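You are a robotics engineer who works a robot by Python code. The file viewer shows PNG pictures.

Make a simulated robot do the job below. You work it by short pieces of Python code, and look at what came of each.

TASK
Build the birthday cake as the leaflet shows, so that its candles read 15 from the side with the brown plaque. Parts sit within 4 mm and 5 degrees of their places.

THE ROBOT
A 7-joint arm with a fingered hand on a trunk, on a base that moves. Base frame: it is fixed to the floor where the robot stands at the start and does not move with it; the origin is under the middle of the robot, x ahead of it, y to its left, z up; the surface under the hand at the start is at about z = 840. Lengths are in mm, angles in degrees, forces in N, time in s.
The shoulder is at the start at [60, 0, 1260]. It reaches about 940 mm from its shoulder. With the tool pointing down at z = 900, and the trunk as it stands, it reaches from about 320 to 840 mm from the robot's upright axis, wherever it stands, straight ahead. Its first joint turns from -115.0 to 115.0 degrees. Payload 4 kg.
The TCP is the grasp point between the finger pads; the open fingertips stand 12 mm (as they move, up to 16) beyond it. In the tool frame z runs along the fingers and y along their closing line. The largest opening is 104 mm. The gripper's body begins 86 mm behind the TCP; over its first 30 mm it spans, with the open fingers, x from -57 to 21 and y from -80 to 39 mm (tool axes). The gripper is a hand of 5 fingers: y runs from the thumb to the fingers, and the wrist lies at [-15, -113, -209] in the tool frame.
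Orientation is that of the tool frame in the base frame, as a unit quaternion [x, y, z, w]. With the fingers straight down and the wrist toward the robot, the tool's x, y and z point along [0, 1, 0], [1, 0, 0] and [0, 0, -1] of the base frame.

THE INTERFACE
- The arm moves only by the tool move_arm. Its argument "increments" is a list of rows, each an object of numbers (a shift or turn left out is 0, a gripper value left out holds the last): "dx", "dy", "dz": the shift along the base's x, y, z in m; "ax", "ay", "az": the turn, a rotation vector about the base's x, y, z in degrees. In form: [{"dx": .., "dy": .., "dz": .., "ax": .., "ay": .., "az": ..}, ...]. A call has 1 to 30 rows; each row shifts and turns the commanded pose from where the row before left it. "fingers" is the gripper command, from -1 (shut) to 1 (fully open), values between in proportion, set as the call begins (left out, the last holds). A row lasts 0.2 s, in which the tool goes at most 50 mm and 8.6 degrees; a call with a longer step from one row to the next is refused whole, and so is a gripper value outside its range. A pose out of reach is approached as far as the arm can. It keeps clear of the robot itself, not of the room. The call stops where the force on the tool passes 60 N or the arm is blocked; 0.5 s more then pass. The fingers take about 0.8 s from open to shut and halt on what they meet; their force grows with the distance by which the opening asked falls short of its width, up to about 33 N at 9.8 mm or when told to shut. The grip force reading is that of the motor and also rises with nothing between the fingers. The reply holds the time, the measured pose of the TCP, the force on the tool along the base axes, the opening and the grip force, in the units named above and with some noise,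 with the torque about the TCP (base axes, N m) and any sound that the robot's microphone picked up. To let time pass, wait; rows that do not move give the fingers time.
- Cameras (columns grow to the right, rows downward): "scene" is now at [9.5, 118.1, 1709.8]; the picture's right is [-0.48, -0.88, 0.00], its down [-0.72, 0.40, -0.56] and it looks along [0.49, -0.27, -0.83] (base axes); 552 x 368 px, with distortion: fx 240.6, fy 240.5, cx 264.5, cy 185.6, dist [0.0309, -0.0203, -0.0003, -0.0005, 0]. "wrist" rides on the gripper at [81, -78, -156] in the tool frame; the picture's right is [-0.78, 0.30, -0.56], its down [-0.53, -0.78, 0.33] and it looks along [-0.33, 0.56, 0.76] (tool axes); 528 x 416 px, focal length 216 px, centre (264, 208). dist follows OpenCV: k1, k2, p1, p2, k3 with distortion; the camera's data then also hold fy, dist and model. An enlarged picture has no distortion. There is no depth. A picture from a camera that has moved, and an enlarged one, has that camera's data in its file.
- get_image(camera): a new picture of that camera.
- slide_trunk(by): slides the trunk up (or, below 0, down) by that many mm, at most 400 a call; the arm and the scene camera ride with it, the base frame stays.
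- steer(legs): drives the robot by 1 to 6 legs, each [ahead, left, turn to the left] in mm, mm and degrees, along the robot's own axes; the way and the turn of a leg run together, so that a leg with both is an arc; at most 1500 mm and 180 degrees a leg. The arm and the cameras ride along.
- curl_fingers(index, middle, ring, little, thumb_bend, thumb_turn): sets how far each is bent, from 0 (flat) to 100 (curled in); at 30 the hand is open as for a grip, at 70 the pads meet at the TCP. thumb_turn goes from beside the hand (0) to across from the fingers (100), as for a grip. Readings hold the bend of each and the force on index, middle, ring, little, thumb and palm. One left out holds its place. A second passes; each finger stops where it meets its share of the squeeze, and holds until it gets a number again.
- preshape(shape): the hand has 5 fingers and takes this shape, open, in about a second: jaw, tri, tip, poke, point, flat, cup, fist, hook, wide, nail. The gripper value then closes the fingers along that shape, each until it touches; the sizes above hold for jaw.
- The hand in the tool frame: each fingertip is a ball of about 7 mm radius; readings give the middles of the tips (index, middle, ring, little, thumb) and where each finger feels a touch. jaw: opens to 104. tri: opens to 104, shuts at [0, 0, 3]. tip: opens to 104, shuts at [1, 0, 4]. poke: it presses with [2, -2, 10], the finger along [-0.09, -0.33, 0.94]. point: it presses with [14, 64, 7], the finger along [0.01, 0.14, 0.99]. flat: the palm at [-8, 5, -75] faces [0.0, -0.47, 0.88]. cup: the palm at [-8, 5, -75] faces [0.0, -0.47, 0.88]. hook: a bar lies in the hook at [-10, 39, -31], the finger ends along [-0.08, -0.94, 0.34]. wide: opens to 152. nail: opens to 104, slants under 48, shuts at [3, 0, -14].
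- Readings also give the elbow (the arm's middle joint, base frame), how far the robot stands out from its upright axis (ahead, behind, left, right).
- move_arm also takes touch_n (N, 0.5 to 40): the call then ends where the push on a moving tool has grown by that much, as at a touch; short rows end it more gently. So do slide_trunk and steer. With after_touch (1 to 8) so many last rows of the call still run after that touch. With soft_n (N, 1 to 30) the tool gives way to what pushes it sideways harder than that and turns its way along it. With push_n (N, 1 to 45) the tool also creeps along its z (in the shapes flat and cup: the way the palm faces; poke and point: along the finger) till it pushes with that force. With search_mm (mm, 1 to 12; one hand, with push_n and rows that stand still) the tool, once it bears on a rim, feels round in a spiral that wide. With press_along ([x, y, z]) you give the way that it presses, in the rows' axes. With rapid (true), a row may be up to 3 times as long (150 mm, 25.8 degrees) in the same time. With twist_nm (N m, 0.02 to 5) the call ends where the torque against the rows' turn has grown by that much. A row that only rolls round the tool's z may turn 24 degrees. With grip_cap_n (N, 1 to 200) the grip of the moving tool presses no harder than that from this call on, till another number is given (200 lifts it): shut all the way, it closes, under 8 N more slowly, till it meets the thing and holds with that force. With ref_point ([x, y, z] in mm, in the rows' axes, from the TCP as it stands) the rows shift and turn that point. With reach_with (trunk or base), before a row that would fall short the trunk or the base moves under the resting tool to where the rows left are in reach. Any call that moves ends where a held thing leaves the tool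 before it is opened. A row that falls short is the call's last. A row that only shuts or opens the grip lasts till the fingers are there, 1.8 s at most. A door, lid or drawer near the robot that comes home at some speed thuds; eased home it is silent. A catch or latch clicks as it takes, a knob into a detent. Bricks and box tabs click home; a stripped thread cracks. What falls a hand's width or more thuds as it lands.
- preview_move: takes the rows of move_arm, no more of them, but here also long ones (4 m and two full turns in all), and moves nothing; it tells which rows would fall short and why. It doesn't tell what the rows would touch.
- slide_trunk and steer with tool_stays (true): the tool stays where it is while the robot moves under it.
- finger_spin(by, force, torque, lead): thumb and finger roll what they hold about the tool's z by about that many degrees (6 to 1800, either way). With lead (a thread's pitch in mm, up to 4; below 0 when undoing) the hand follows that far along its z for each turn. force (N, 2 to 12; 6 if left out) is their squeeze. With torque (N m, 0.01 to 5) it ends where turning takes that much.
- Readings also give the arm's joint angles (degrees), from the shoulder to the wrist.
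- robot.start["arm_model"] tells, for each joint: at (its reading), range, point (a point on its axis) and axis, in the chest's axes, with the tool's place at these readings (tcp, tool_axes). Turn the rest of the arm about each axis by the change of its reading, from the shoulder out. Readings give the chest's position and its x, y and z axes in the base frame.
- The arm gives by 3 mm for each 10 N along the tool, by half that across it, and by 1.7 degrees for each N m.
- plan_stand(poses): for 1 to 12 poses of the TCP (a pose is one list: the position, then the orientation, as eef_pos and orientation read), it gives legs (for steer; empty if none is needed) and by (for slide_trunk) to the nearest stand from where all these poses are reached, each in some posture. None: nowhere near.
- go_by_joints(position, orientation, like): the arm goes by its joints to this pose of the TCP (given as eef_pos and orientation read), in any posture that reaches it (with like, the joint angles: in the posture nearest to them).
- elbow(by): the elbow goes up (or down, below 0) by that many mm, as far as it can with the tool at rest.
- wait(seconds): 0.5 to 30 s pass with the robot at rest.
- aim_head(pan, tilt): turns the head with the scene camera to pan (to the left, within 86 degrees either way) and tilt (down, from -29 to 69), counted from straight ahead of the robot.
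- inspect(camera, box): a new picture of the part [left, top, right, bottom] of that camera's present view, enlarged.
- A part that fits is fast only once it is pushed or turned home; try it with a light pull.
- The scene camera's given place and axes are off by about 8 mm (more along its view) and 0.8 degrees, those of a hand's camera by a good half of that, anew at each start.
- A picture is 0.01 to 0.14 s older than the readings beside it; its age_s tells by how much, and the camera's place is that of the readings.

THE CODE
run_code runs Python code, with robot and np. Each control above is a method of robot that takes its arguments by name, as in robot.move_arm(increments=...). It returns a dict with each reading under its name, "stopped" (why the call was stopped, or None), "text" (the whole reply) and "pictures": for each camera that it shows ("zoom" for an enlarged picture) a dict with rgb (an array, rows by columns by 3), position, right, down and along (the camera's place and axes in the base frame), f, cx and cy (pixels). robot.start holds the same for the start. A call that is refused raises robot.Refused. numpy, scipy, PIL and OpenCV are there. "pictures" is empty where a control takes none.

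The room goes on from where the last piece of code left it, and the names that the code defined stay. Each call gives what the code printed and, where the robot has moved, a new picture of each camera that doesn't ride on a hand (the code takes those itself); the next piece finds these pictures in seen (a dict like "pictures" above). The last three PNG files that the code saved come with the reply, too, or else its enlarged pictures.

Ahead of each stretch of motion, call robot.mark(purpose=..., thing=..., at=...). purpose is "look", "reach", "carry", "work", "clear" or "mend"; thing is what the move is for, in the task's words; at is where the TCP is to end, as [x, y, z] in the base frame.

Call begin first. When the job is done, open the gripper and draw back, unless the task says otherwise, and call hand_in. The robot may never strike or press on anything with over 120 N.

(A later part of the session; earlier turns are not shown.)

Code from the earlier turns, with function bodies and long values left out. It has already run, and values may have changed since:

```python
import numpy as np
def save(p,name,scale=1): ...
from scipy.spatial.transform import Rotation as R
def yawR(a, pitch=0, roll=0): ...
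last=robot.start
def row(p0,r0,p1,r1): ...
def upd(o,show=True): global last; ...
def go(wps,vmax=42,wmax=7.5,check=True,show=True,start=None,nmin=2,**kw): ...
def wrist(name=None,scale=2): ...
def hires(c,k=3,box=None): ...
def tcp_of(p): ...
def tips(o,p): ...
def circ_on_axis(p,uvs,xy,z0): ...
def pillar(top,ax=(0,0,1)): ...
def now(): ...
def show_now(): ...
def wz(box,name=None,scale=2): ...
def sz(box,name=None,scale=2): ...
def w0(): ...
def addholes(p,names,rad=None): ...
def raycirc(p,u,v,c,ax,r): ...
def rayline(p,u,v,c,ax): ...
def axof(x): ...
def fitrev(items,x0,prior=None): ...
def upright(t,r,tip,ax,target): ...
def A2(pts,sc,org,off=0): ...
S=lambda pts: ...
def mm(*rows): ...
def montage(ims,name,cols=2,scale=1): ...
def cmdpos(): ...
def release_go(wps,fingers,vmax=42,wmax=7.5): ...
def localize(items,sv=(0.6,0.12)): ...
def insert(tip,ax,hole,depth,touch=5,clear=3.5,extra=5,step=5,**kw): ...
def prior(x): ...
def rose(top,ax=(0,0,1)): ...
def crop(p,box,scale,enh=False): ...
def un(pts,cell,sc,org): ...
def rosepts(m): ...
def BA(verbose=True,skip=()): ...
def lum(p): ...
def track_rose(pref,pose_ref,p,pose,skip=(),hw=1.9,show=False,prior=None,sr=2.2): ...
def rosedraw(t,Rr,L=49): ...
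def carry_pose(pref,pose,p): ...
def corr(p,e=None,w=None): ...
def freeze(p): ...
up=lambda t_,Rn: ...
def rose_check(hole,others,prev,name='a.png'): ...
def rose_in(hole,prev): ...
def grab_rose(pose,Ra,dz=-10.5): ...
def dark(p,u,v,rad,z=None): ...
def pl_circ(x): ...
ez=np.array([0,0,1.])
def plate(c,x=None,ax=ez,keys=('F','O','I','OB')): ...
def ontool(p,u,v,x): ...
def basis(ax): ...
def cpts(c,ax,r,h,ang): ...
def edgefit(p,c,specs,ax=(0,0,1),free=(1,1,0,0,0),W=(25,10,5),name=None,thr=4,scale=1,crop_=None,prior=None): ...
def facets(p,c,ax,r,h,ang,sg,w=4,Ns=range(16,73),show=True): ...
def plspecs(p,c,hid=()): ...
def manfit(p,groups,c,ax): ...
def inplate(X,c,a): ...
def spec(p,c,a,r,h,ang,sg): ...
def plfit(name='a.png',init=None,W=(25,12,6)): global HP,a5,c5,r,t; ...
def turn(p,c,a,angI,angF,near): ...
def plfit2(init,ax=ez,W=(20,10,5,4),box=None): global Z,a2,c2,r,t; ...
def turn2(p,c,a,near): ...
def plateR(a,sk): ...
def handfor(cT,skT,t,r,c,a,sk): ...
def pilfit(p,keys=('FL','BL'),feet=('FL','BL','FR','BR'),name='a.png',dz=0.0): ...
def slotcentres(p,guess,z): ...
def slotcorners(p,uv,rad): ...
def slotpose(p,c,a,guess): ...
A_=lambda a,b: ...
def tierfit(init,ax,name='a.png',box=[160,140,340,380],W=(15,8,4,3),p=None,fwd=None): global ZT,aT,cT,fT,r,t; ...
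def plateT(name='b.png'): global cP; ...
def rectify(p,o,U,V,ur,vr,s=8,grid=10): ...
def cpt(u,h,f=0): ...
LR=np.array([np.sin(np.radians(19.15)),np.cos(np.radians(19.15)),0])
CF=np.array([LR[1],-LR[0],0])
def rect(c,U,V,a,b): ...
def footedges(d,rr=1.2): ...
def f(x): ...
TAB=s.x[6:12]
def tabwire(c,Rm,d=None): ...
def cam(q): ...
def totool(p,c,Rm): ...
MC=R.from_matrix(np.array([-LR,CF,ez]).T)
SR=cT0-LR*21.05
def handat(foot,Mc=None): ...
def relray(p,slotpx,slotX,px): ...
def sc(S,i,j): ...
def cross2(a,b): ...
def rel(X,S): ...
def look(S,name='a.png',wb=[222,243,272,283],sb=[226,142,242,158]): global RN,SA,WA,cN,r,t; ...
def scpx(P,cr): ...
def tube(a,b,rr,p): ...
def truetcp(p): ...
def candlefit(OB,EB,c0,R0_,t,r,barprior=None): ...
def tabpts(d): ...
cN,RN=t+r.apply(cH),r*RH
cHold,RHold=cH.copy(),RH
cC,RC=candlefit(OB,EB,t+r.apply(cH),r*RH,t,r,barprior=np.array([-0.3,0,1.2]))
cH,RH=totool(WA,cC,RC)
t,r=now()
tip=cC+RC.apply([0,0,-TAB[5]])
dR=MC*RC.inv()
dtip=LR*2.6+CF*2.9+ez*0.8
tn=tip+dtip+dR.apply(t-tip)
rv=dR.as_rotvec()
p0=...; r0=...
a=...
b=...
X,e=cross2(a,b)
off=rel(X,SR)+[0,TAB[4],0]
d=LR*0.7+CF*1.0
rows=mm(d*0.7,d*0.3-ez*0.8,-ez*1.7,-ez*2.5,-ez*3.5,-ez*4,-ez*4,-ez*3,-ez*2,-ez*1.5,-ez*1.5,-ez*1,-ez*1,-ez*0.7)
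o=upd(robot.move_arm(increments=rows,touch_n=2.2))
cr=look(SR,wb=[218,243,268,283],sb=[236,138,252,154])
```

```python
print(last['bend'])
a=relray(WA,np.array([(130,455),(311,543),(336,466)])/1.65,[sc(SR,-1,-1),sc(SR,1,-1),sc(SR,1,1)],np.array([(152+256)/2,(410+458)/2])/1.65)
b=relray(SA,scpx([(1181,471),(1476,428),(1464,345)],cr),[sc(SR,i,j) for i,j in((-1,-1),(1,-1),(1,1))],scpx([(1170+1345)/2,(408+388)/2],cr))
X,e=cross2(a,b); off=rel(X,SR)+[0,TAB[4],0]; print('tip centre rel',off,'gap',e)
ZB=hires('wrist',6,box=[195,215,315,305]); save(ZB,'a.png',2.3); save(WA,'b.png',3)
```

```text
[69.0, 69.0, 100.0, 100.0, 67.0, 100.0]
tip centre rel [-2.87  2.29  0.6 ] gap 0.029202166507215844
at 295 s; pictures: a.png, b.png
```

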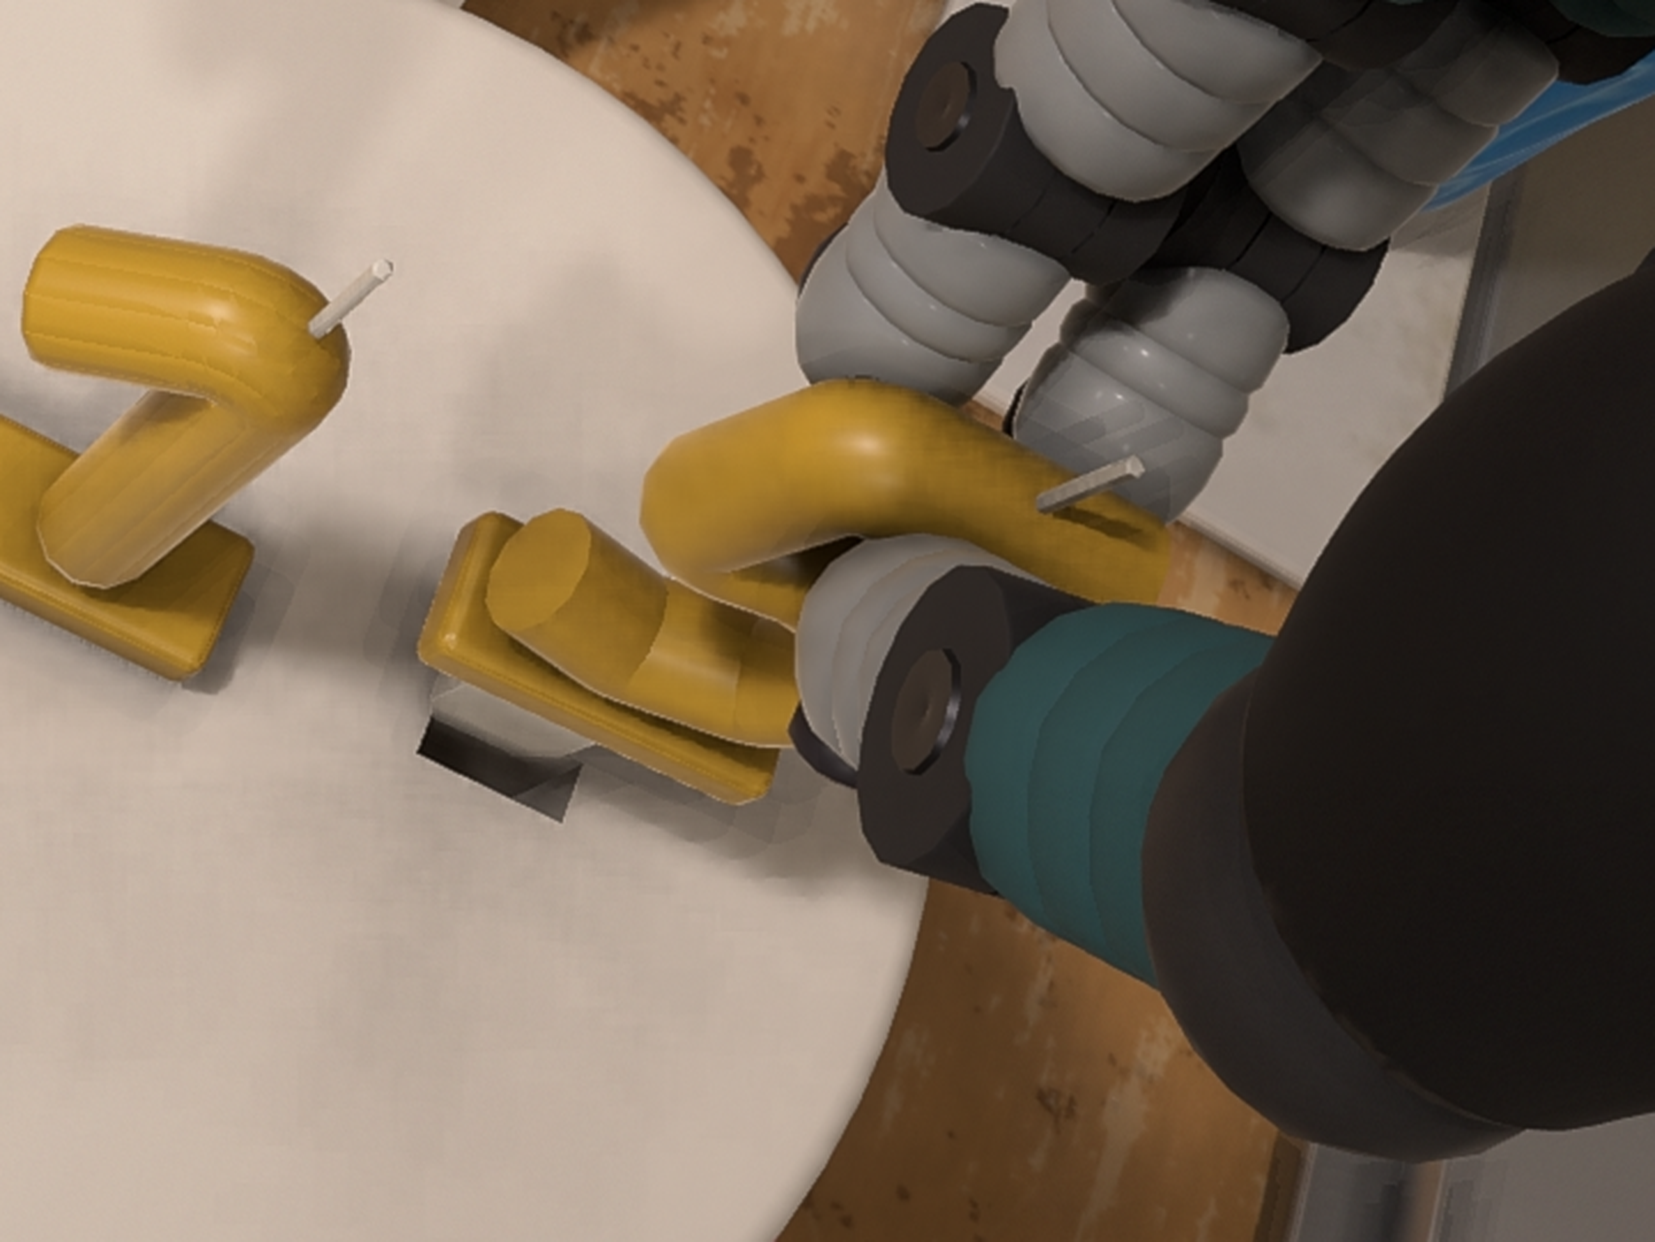

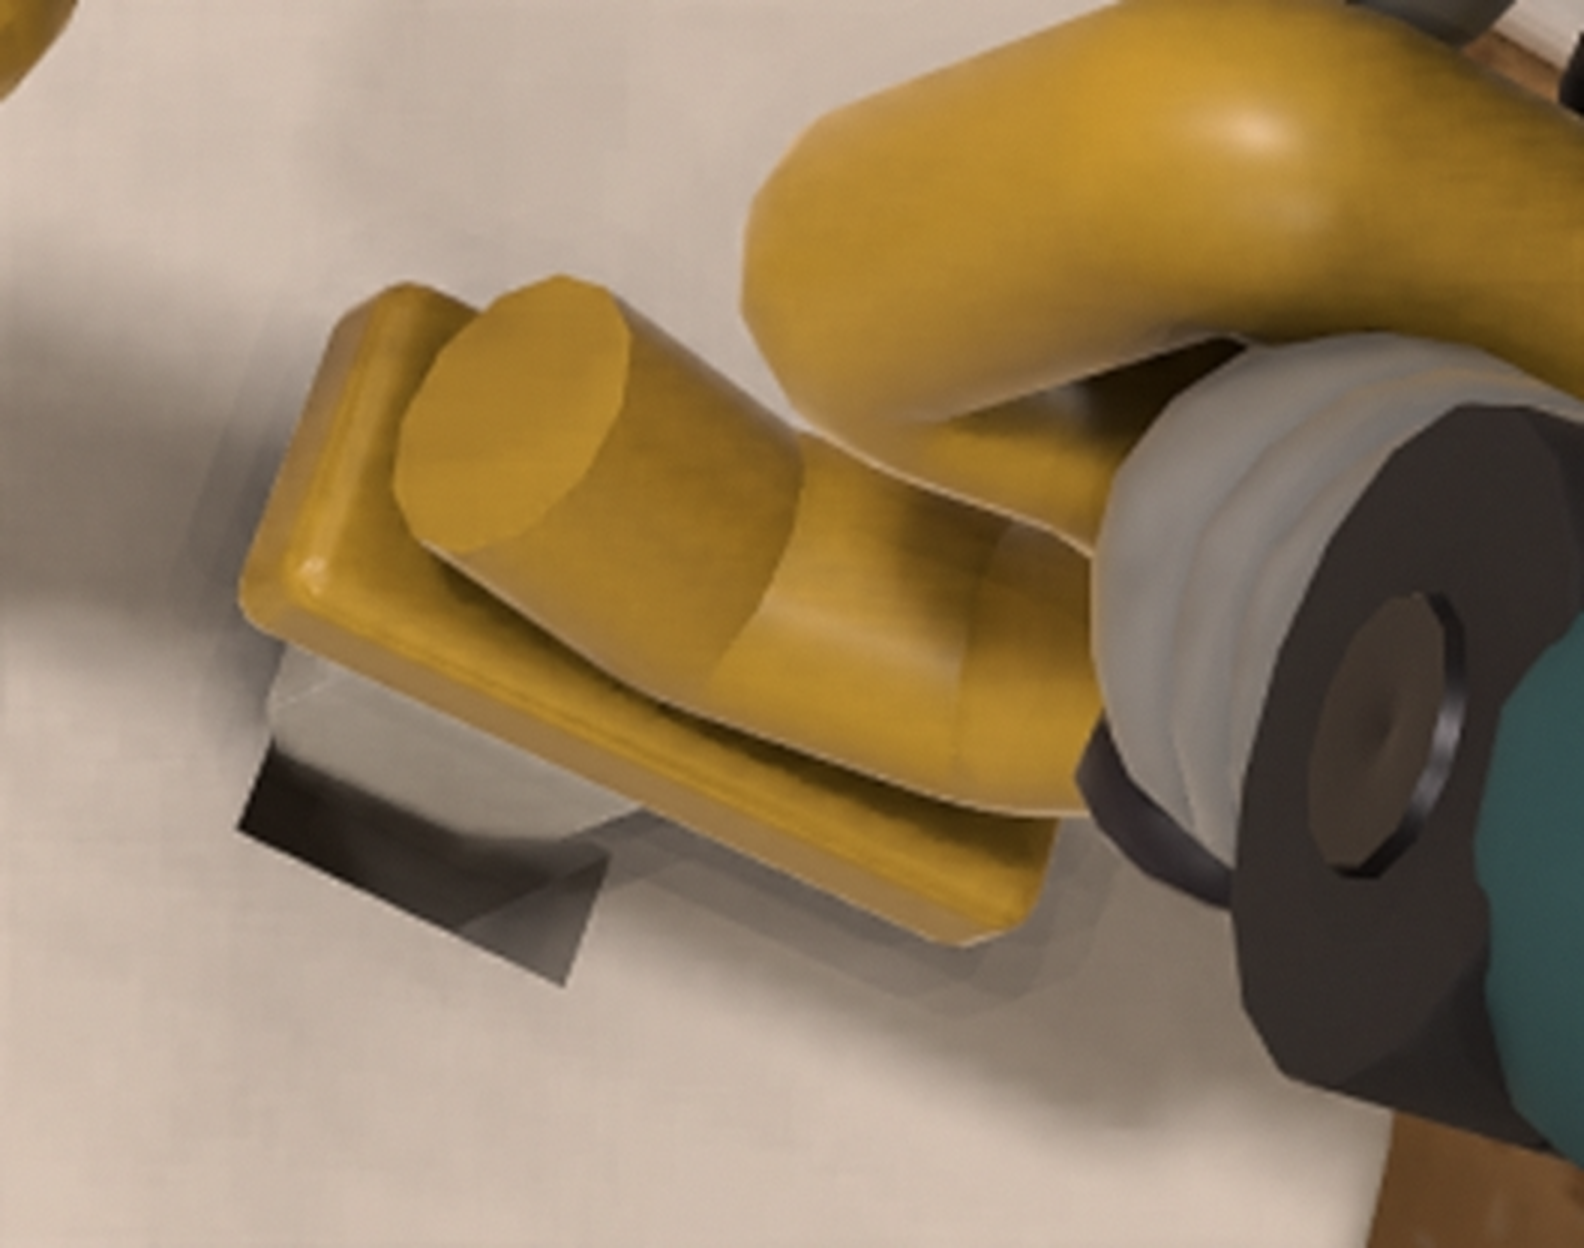

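```python
OB=[(WA,k,u/3,v/3) for k,u,v in(('NLs',267,708),('NLt',275,747),('NRt',462,836),('NRs',552,840))]+[(ZB,'wick',1134/2.3,467/2.3)]+\
   [(SA,k,*scpx([u,v],cr)) for k,u,v in(('NLs',1121,356),('NLt',1170,408),('NRt',1345,388),('NRs',1389,329))]
EB=[(WA,k,u/3,v/3) for k,u,v in(('LB',243,578),('LB',330,340),('NB',290,644),('NB',925,938),('FT',440,292),('FT',475,310),('RT',1038,900),('RT',1057,825))]+\
   [(SA,k,*scpx([u,v],cr)) for k,u,v in(('NB',950,175),('NB',1555,97))]
t,r=tcp_of(WA); cB,RB=cH.copy(),RH
cC,RC=candlefit(OB,EB,t+r.apply(cHold),r*RHold,t,r,barprior=np.array([-0.3,-0.5,1.2]))
cH,RH=totool(WA,cC,RC); print('foot in tool',cH,'lean about (u,f,z)',(MC.inv()*RC).as_rotvec(degrees=True))
tip=cC+RC.apply([0,0,-TAB[5]])
dR=R.from_rotvec((MC*RC.inv()).as_rotvec()*0.85); dtip=-LR*2.5-CF*2.15+ez*0.9
tn=tip+dtip+dR.apply(t-tip); print('tcp shift',MC.inv().apply(tn-t),'turn',dR.as_rotvec(degrees=True))
assert np.linalg.norm(tn-t)<3 and dR.magnitude()<0.1
rv=dR.as_rotvec(); rows=[]; p0,r0=t,r
for s_,zz in((0.25,1),(0.7,1),(1,1)):
    p1=t+(tn-t)*[s_,s_,zz]; r1=R.from_rotvec(rv*s_)*r; rows.append(row(p0,r0,p1,r1)); p0,r0=p1,r1
robot.mark(purpose='mend',thing='candle 5',at=[525,-80,1171])
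o=upd(robot.move_arm(increments=rows)); print(o['fingertips'],o['bend'])
cr=look(SR,wb=[218,243,268,283],sb=[236,138,252,154])
```

```text
[-0.77 -0.1  -0.1  -0.14  0.82 -0.41 -0.26  0.13 -0.19] max res 1.7 sd [0.16 0.25 0.56 0.19 0.14 0.27 0.7  0.29 0.79]
foot in tool [-2.03 -2.49 56.52] lean about (u,f,z) [1.65 2.35 2.14]
tcp shift [-0.29 -0.26  0.98] turn [-1.43  1.98 -1.82]
t 296.0 stop None pos [527.5, -78.5, 1170.0] yaw -21.4 z-axis [ 0.04  0.04 -1.  ] F [0.2, 0.2, -0.4] T [-0.02, 0.02, 0.02] w 6.6 gf 8.1 ff [3.7, 2.6, 0.0, 0.1, 6.3, 0.0] q [ 18.  14.   9. 116. -31.  14.  40.]
    touch [[10.0, 3.7, 3.8], [-10.0, 4.8, 3.3], None, None, [1.0, -6.4, 2.3]]
[[9.2, 8.8, 4.7], [-9.0, 9.9, 4.6], [-24.5, -4.3, -65.8], [-36.7, -5.2, -70.3], [0.6, -10.5, 2.7]] [68.0, 68.0, 100.0, 100.0, 67.0, 100.0]
tcp [ 527.56  -80.47 1170.99] model tip rel [-0.31  3.26 -0.22] scene crop [169, 204, 345, 343]
at 296 s; pictures: scene, a.png
```

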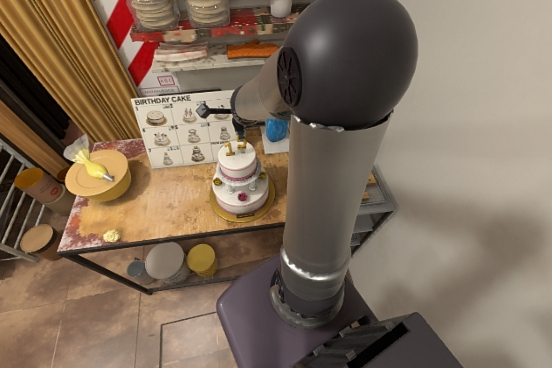

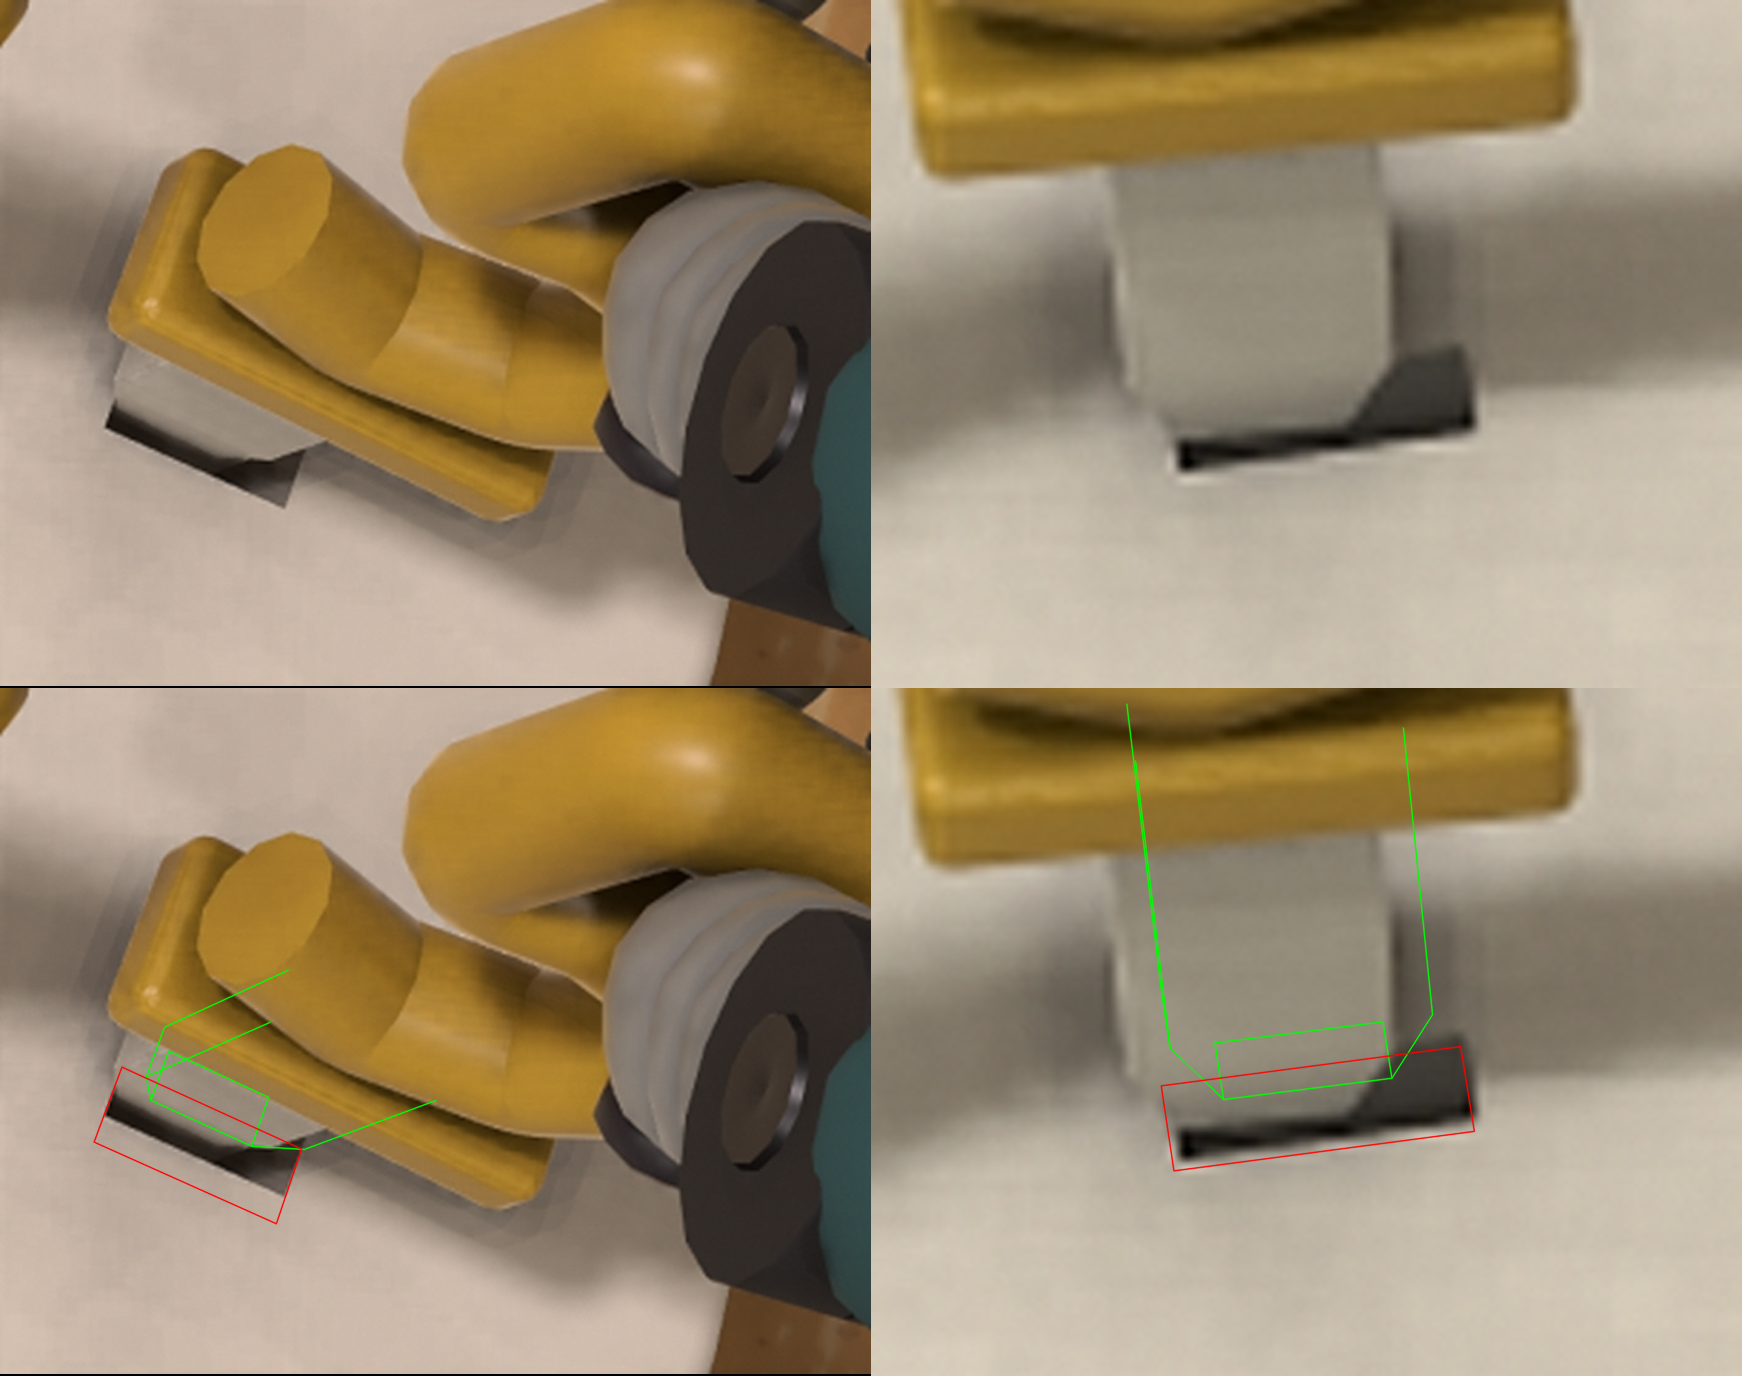

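```python
a=relray(WA,np.array([(105,426),(286,508),(305,449)])/1.65,[sc(SR,-1,-1),sc(SR,1,-1),sc(SR,1,0.55)],np.array([(115+218)/2,(406+456)/2])/1.65)
b=relray(SA,scpx([(1181,471),(1476,428),(1464,345)],cr),[sc(SR,i,j) for i,j in((-1,-1),(1,-1),(1,1))],scpx([(1176+1351)/2,(437+425)/2],cr))
X,e=cross2(a,b); off=rel(X,SR)+[0,TAB[4],0]; print('tip centre rel',off,'gap',e)
save(WA,'a.png',3)
```

```text
tip centre rel [-2.88  0.4   0.35] gap 0.10927567567753028
at 296 s; pictures: a.png
```

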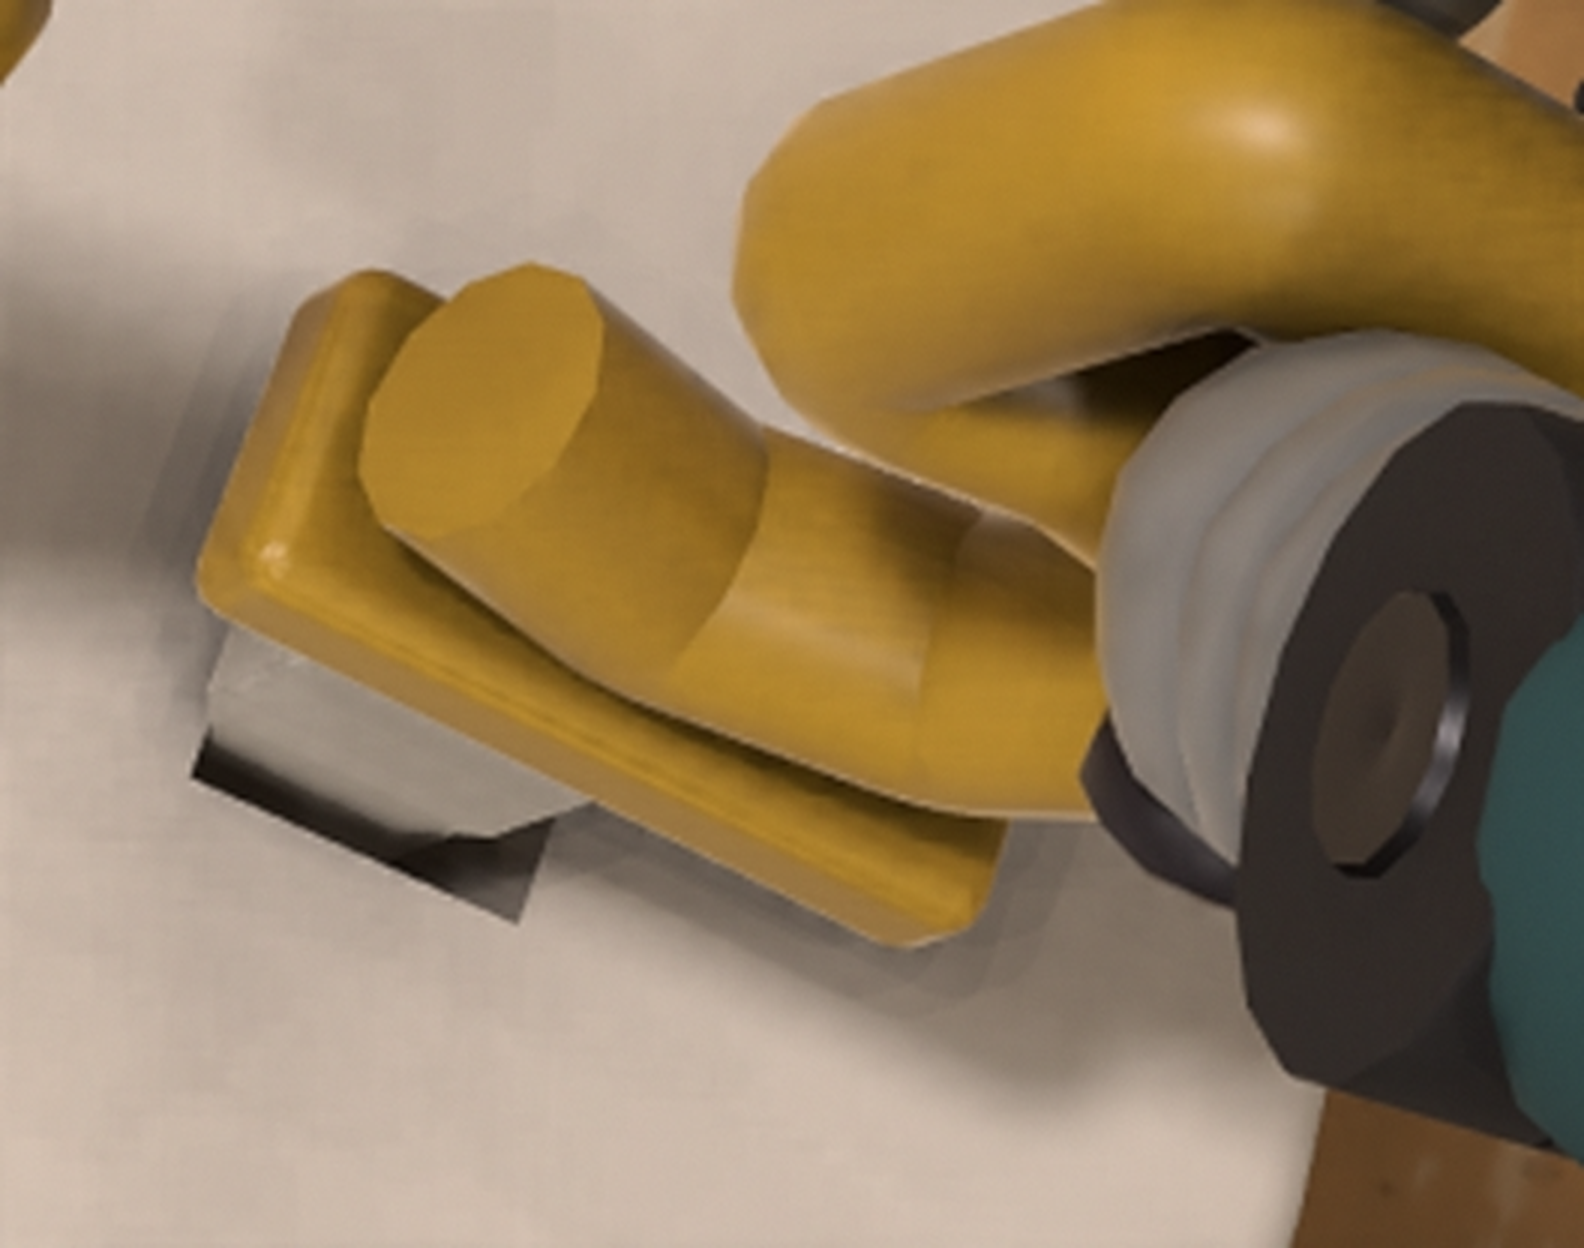

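```python
def rw(d,a=(0,0,0)): return dict(dx=float(d[0])/1000,dy=float(d[1])/1000,dz=float(d[2])/1000,ax=float(a[0]),ay=float(a[1]),az=float(a[2]))
rows=[rw(-CF*0.3-ez*0.6,-CF*1.1),rw(-ez*1.8,-CF*0.7)]+mm(-ez*2.6,-ez*3.5,-ez*4,-ez*4,-ez*2.5,-ez*1.5,-ez*1.5,-ez*1,-ez*1,-ez*1,-ez*0.7)
robot.mark(purpose='carry',thing='candle 5',at=[526,-80,1147])
o=upd(robot.move_arm(increments=rows,touch_n=2.4)); print(o['fingertips'])
cr=look(SR,wb=[218,243,268,283],sb=[236,138,252,154]); print('foot rel',rel(cN,SR))
SB=sz([215,125,260,170],'b.png',2.5)
```

```text
t 299.1 stop stopped in row 13: the force on the tool changed by as much as was asked; the commanded pose now lies on the row's line, as far along as the tool got pos [526.6, -78.6, 1149.4] yaw -21.5 z-axis [ 0.04  0.   -1.  ] F [0.0, 0.8, 0.2] T [0.03, 0.02, 0.03] w 6.7 gf 7.7 ff [3.9, 2.6, 0.0, 0.0, 6.5, 0.0] q [  8.  16.  -0. 118. -42.  11.  52.]
    touch [[9.0, 4.0, 3.8], [-10.5, 4.5, 3.2], None, None, [0.3, -6.3, 1.9]]
[[9.2, 8.8, 4.7], [-9.0, 9.9, 4.6], [-24.5, -4.3, -65.8], [-36.7, -5.2, -70.3], [0.6, -10.5, 2.7]]
tcp [ 524.59  -78.08 1148.4 ] model tip rel [  1.11  -0.29 -22.8 ] scene crop [169, 203, 345, 342]
foot rel [ 0.53 -0.45  0.6 ]
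at 299 s; pictures: scene, a.png, b.png
```

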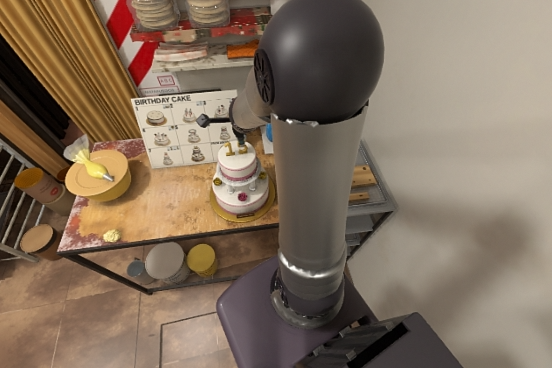

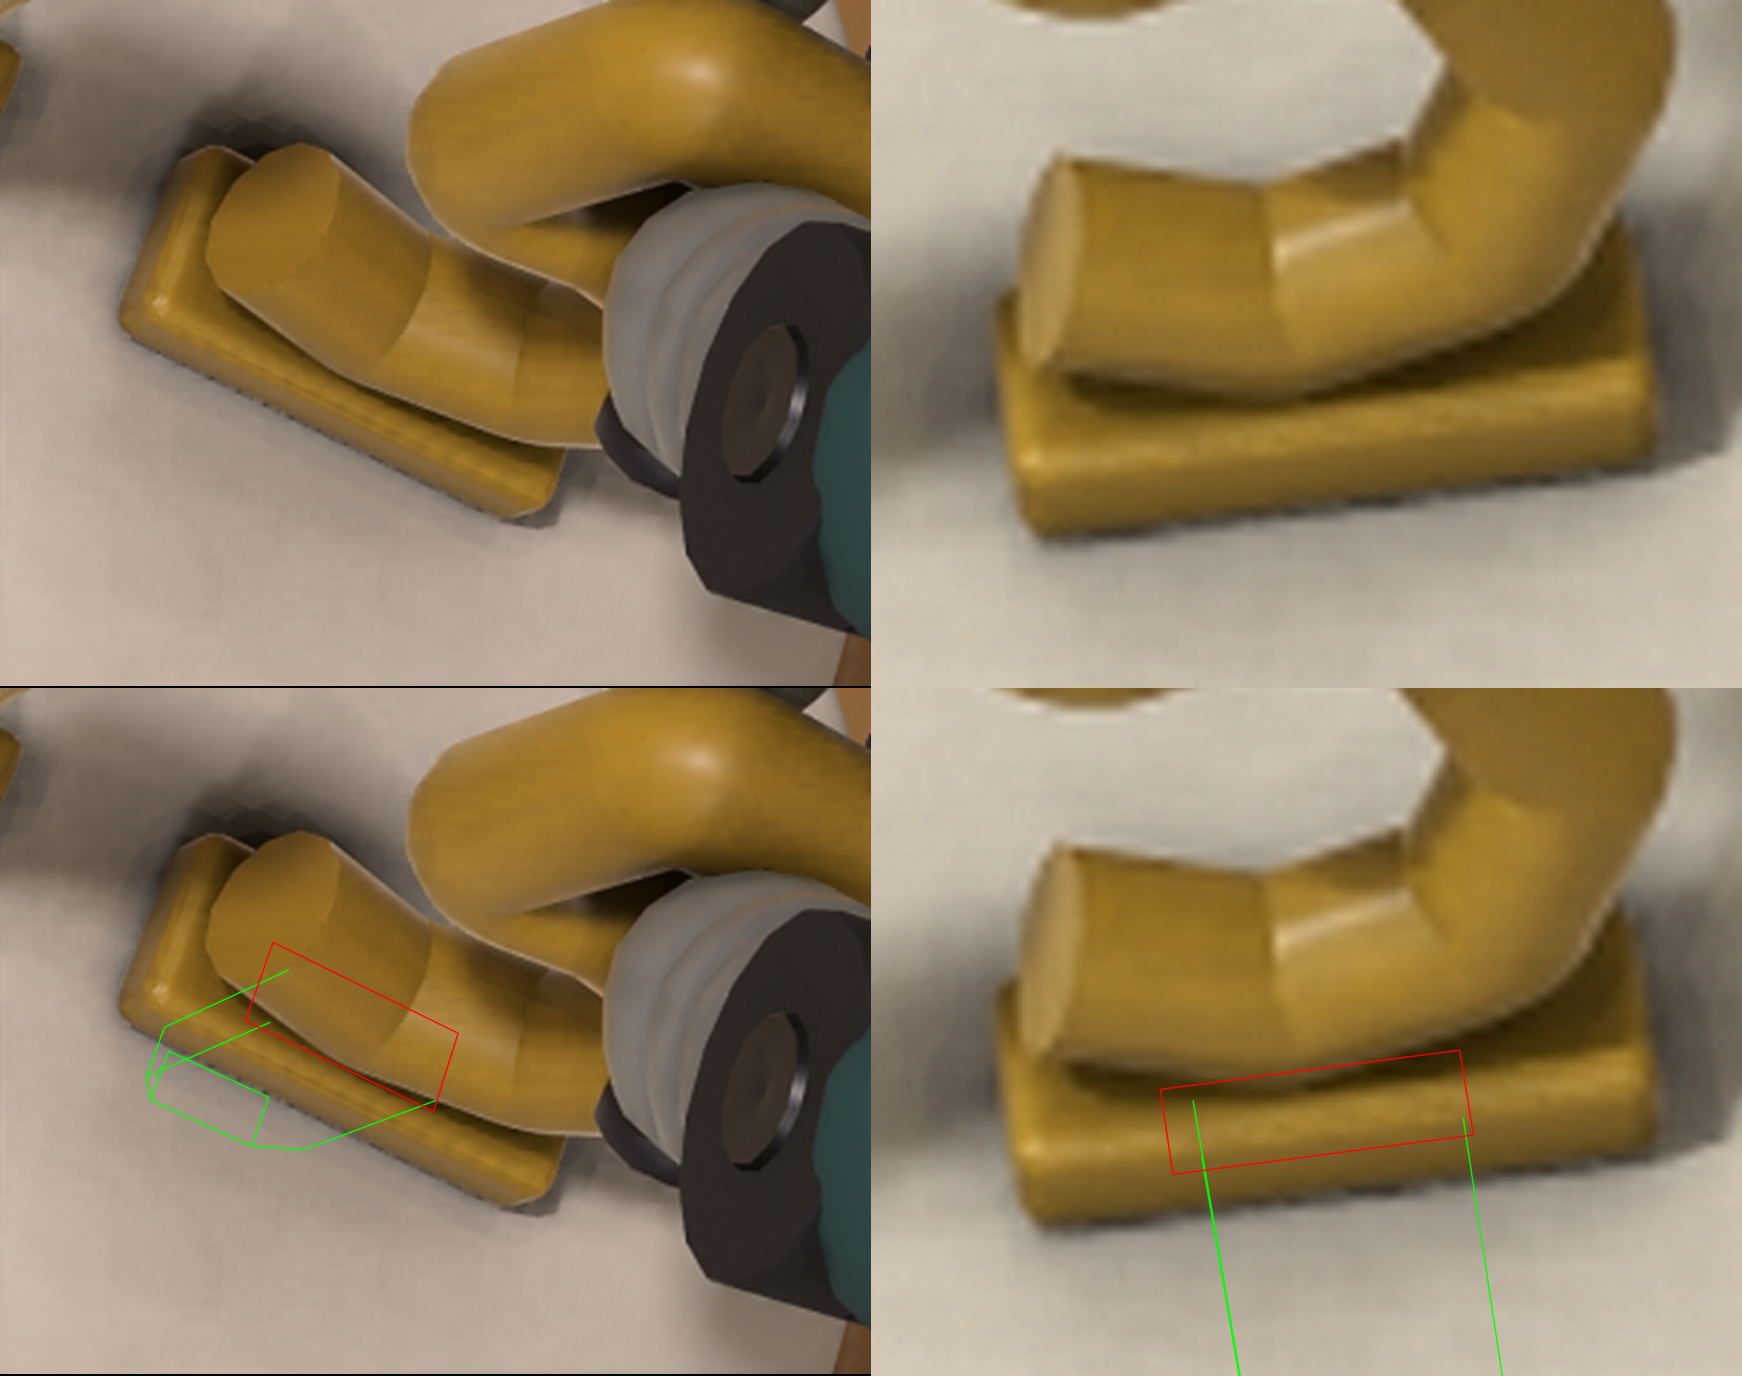

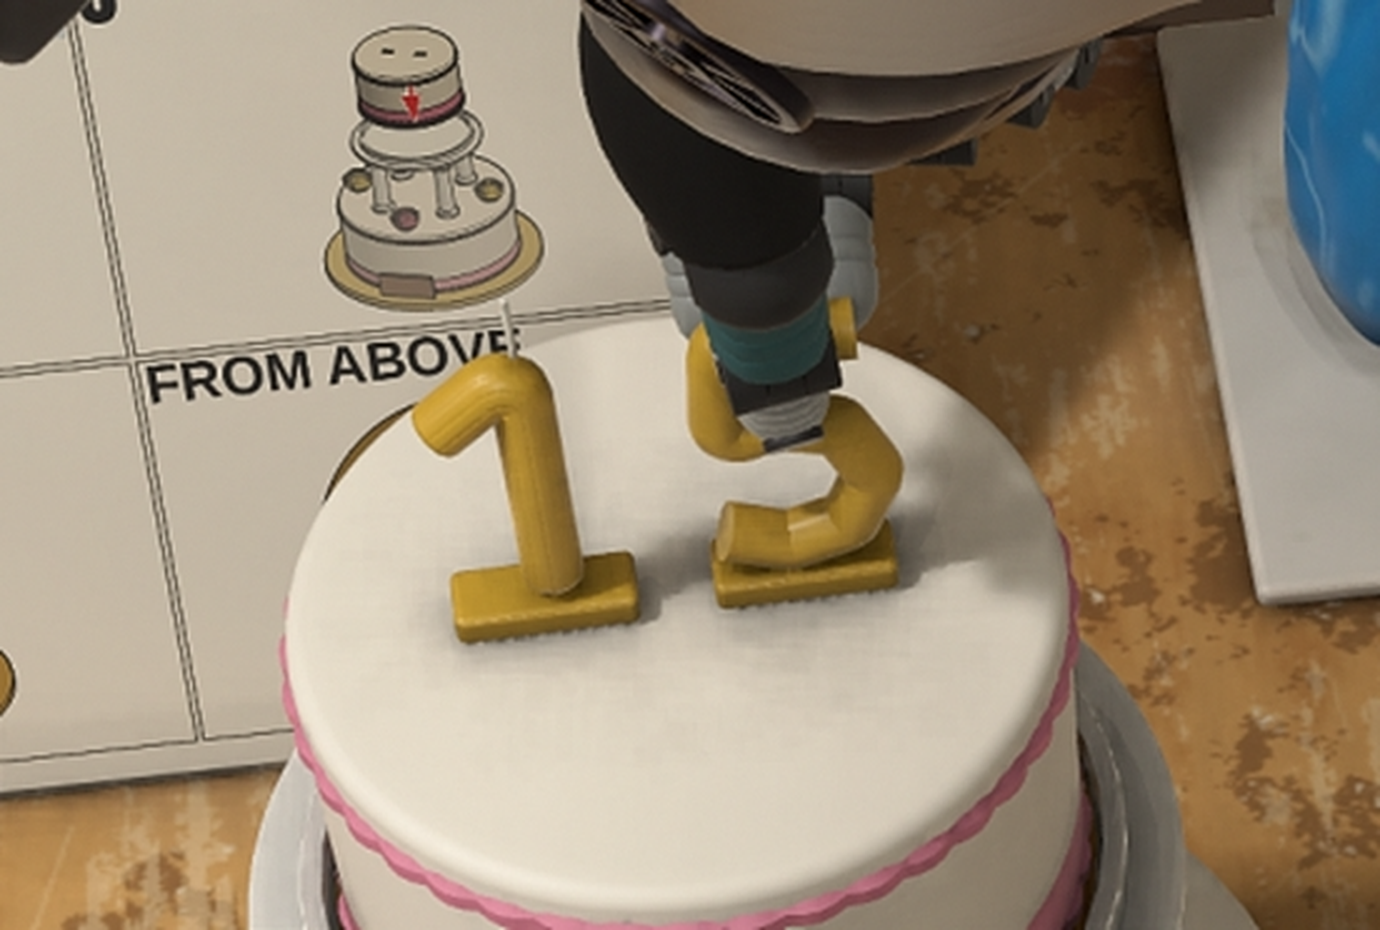

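```python
robot.mark(purpose='clear',thing='candle 5',at=[440,-190,1250])
o=upd(robot.move_arm(increments=[dict()],fingers=-0.3))
print(o['fingertips'])
WB=wz([190,200,310,300]); save(WB,'b.png',2.5)
if o['gripper_width']>28 and max(o['finger forces'])<0.6:
    t,r=now()
    o=go([(t+[0,0,62],r),(np.array([440,-190,1250.]),yawR(-20))],start=(t,r),vmax=30,fingers=1.0)
    SF=hires('scene',6,box=[195,120,285,228]); save(SF,'a.png',2.2)
    WF=wrist('c.png',2.5)
```

```text
t 300.6 stop None pos [526.2, -79.2, 1147.9] yaw -21.5 z-axis [ 0.04  0.   -1.  ] F [0.2, 1.0, -1.3] T [-0.01, 0.0, 0.0] w 36.2 gf 0.0 ff [0.1, 0.0, 0.2, 0.1, 0.0, 0.1] q [  8.  16.  -1. 118. -42.  11.  52.]
[[9.3, 24.2, 3.7], [-7.8, 25.6, 4.2], [-24.7, -7.5, -56.8], [-35.8, -7.8, -61.7], [-0.2, -27.3, 3.2]]
t 302.9 stop None pos [439.3, -188.7, 1249.4] yaw -20.0 z-axis [ 0.    0.01 -1.  ] F [0.0, 0.7, -0.5] T [-0.02, -0.02, -0.03] w 96.9 gf 0.0 ff [0.0, 0.0, 0.1, 0.1, 0.1, 0.0] q [ 41.  -0.   9. 116.  15.  29. -23.]
at 305 s; pictures: scene, b.png, a.png, c.png
```

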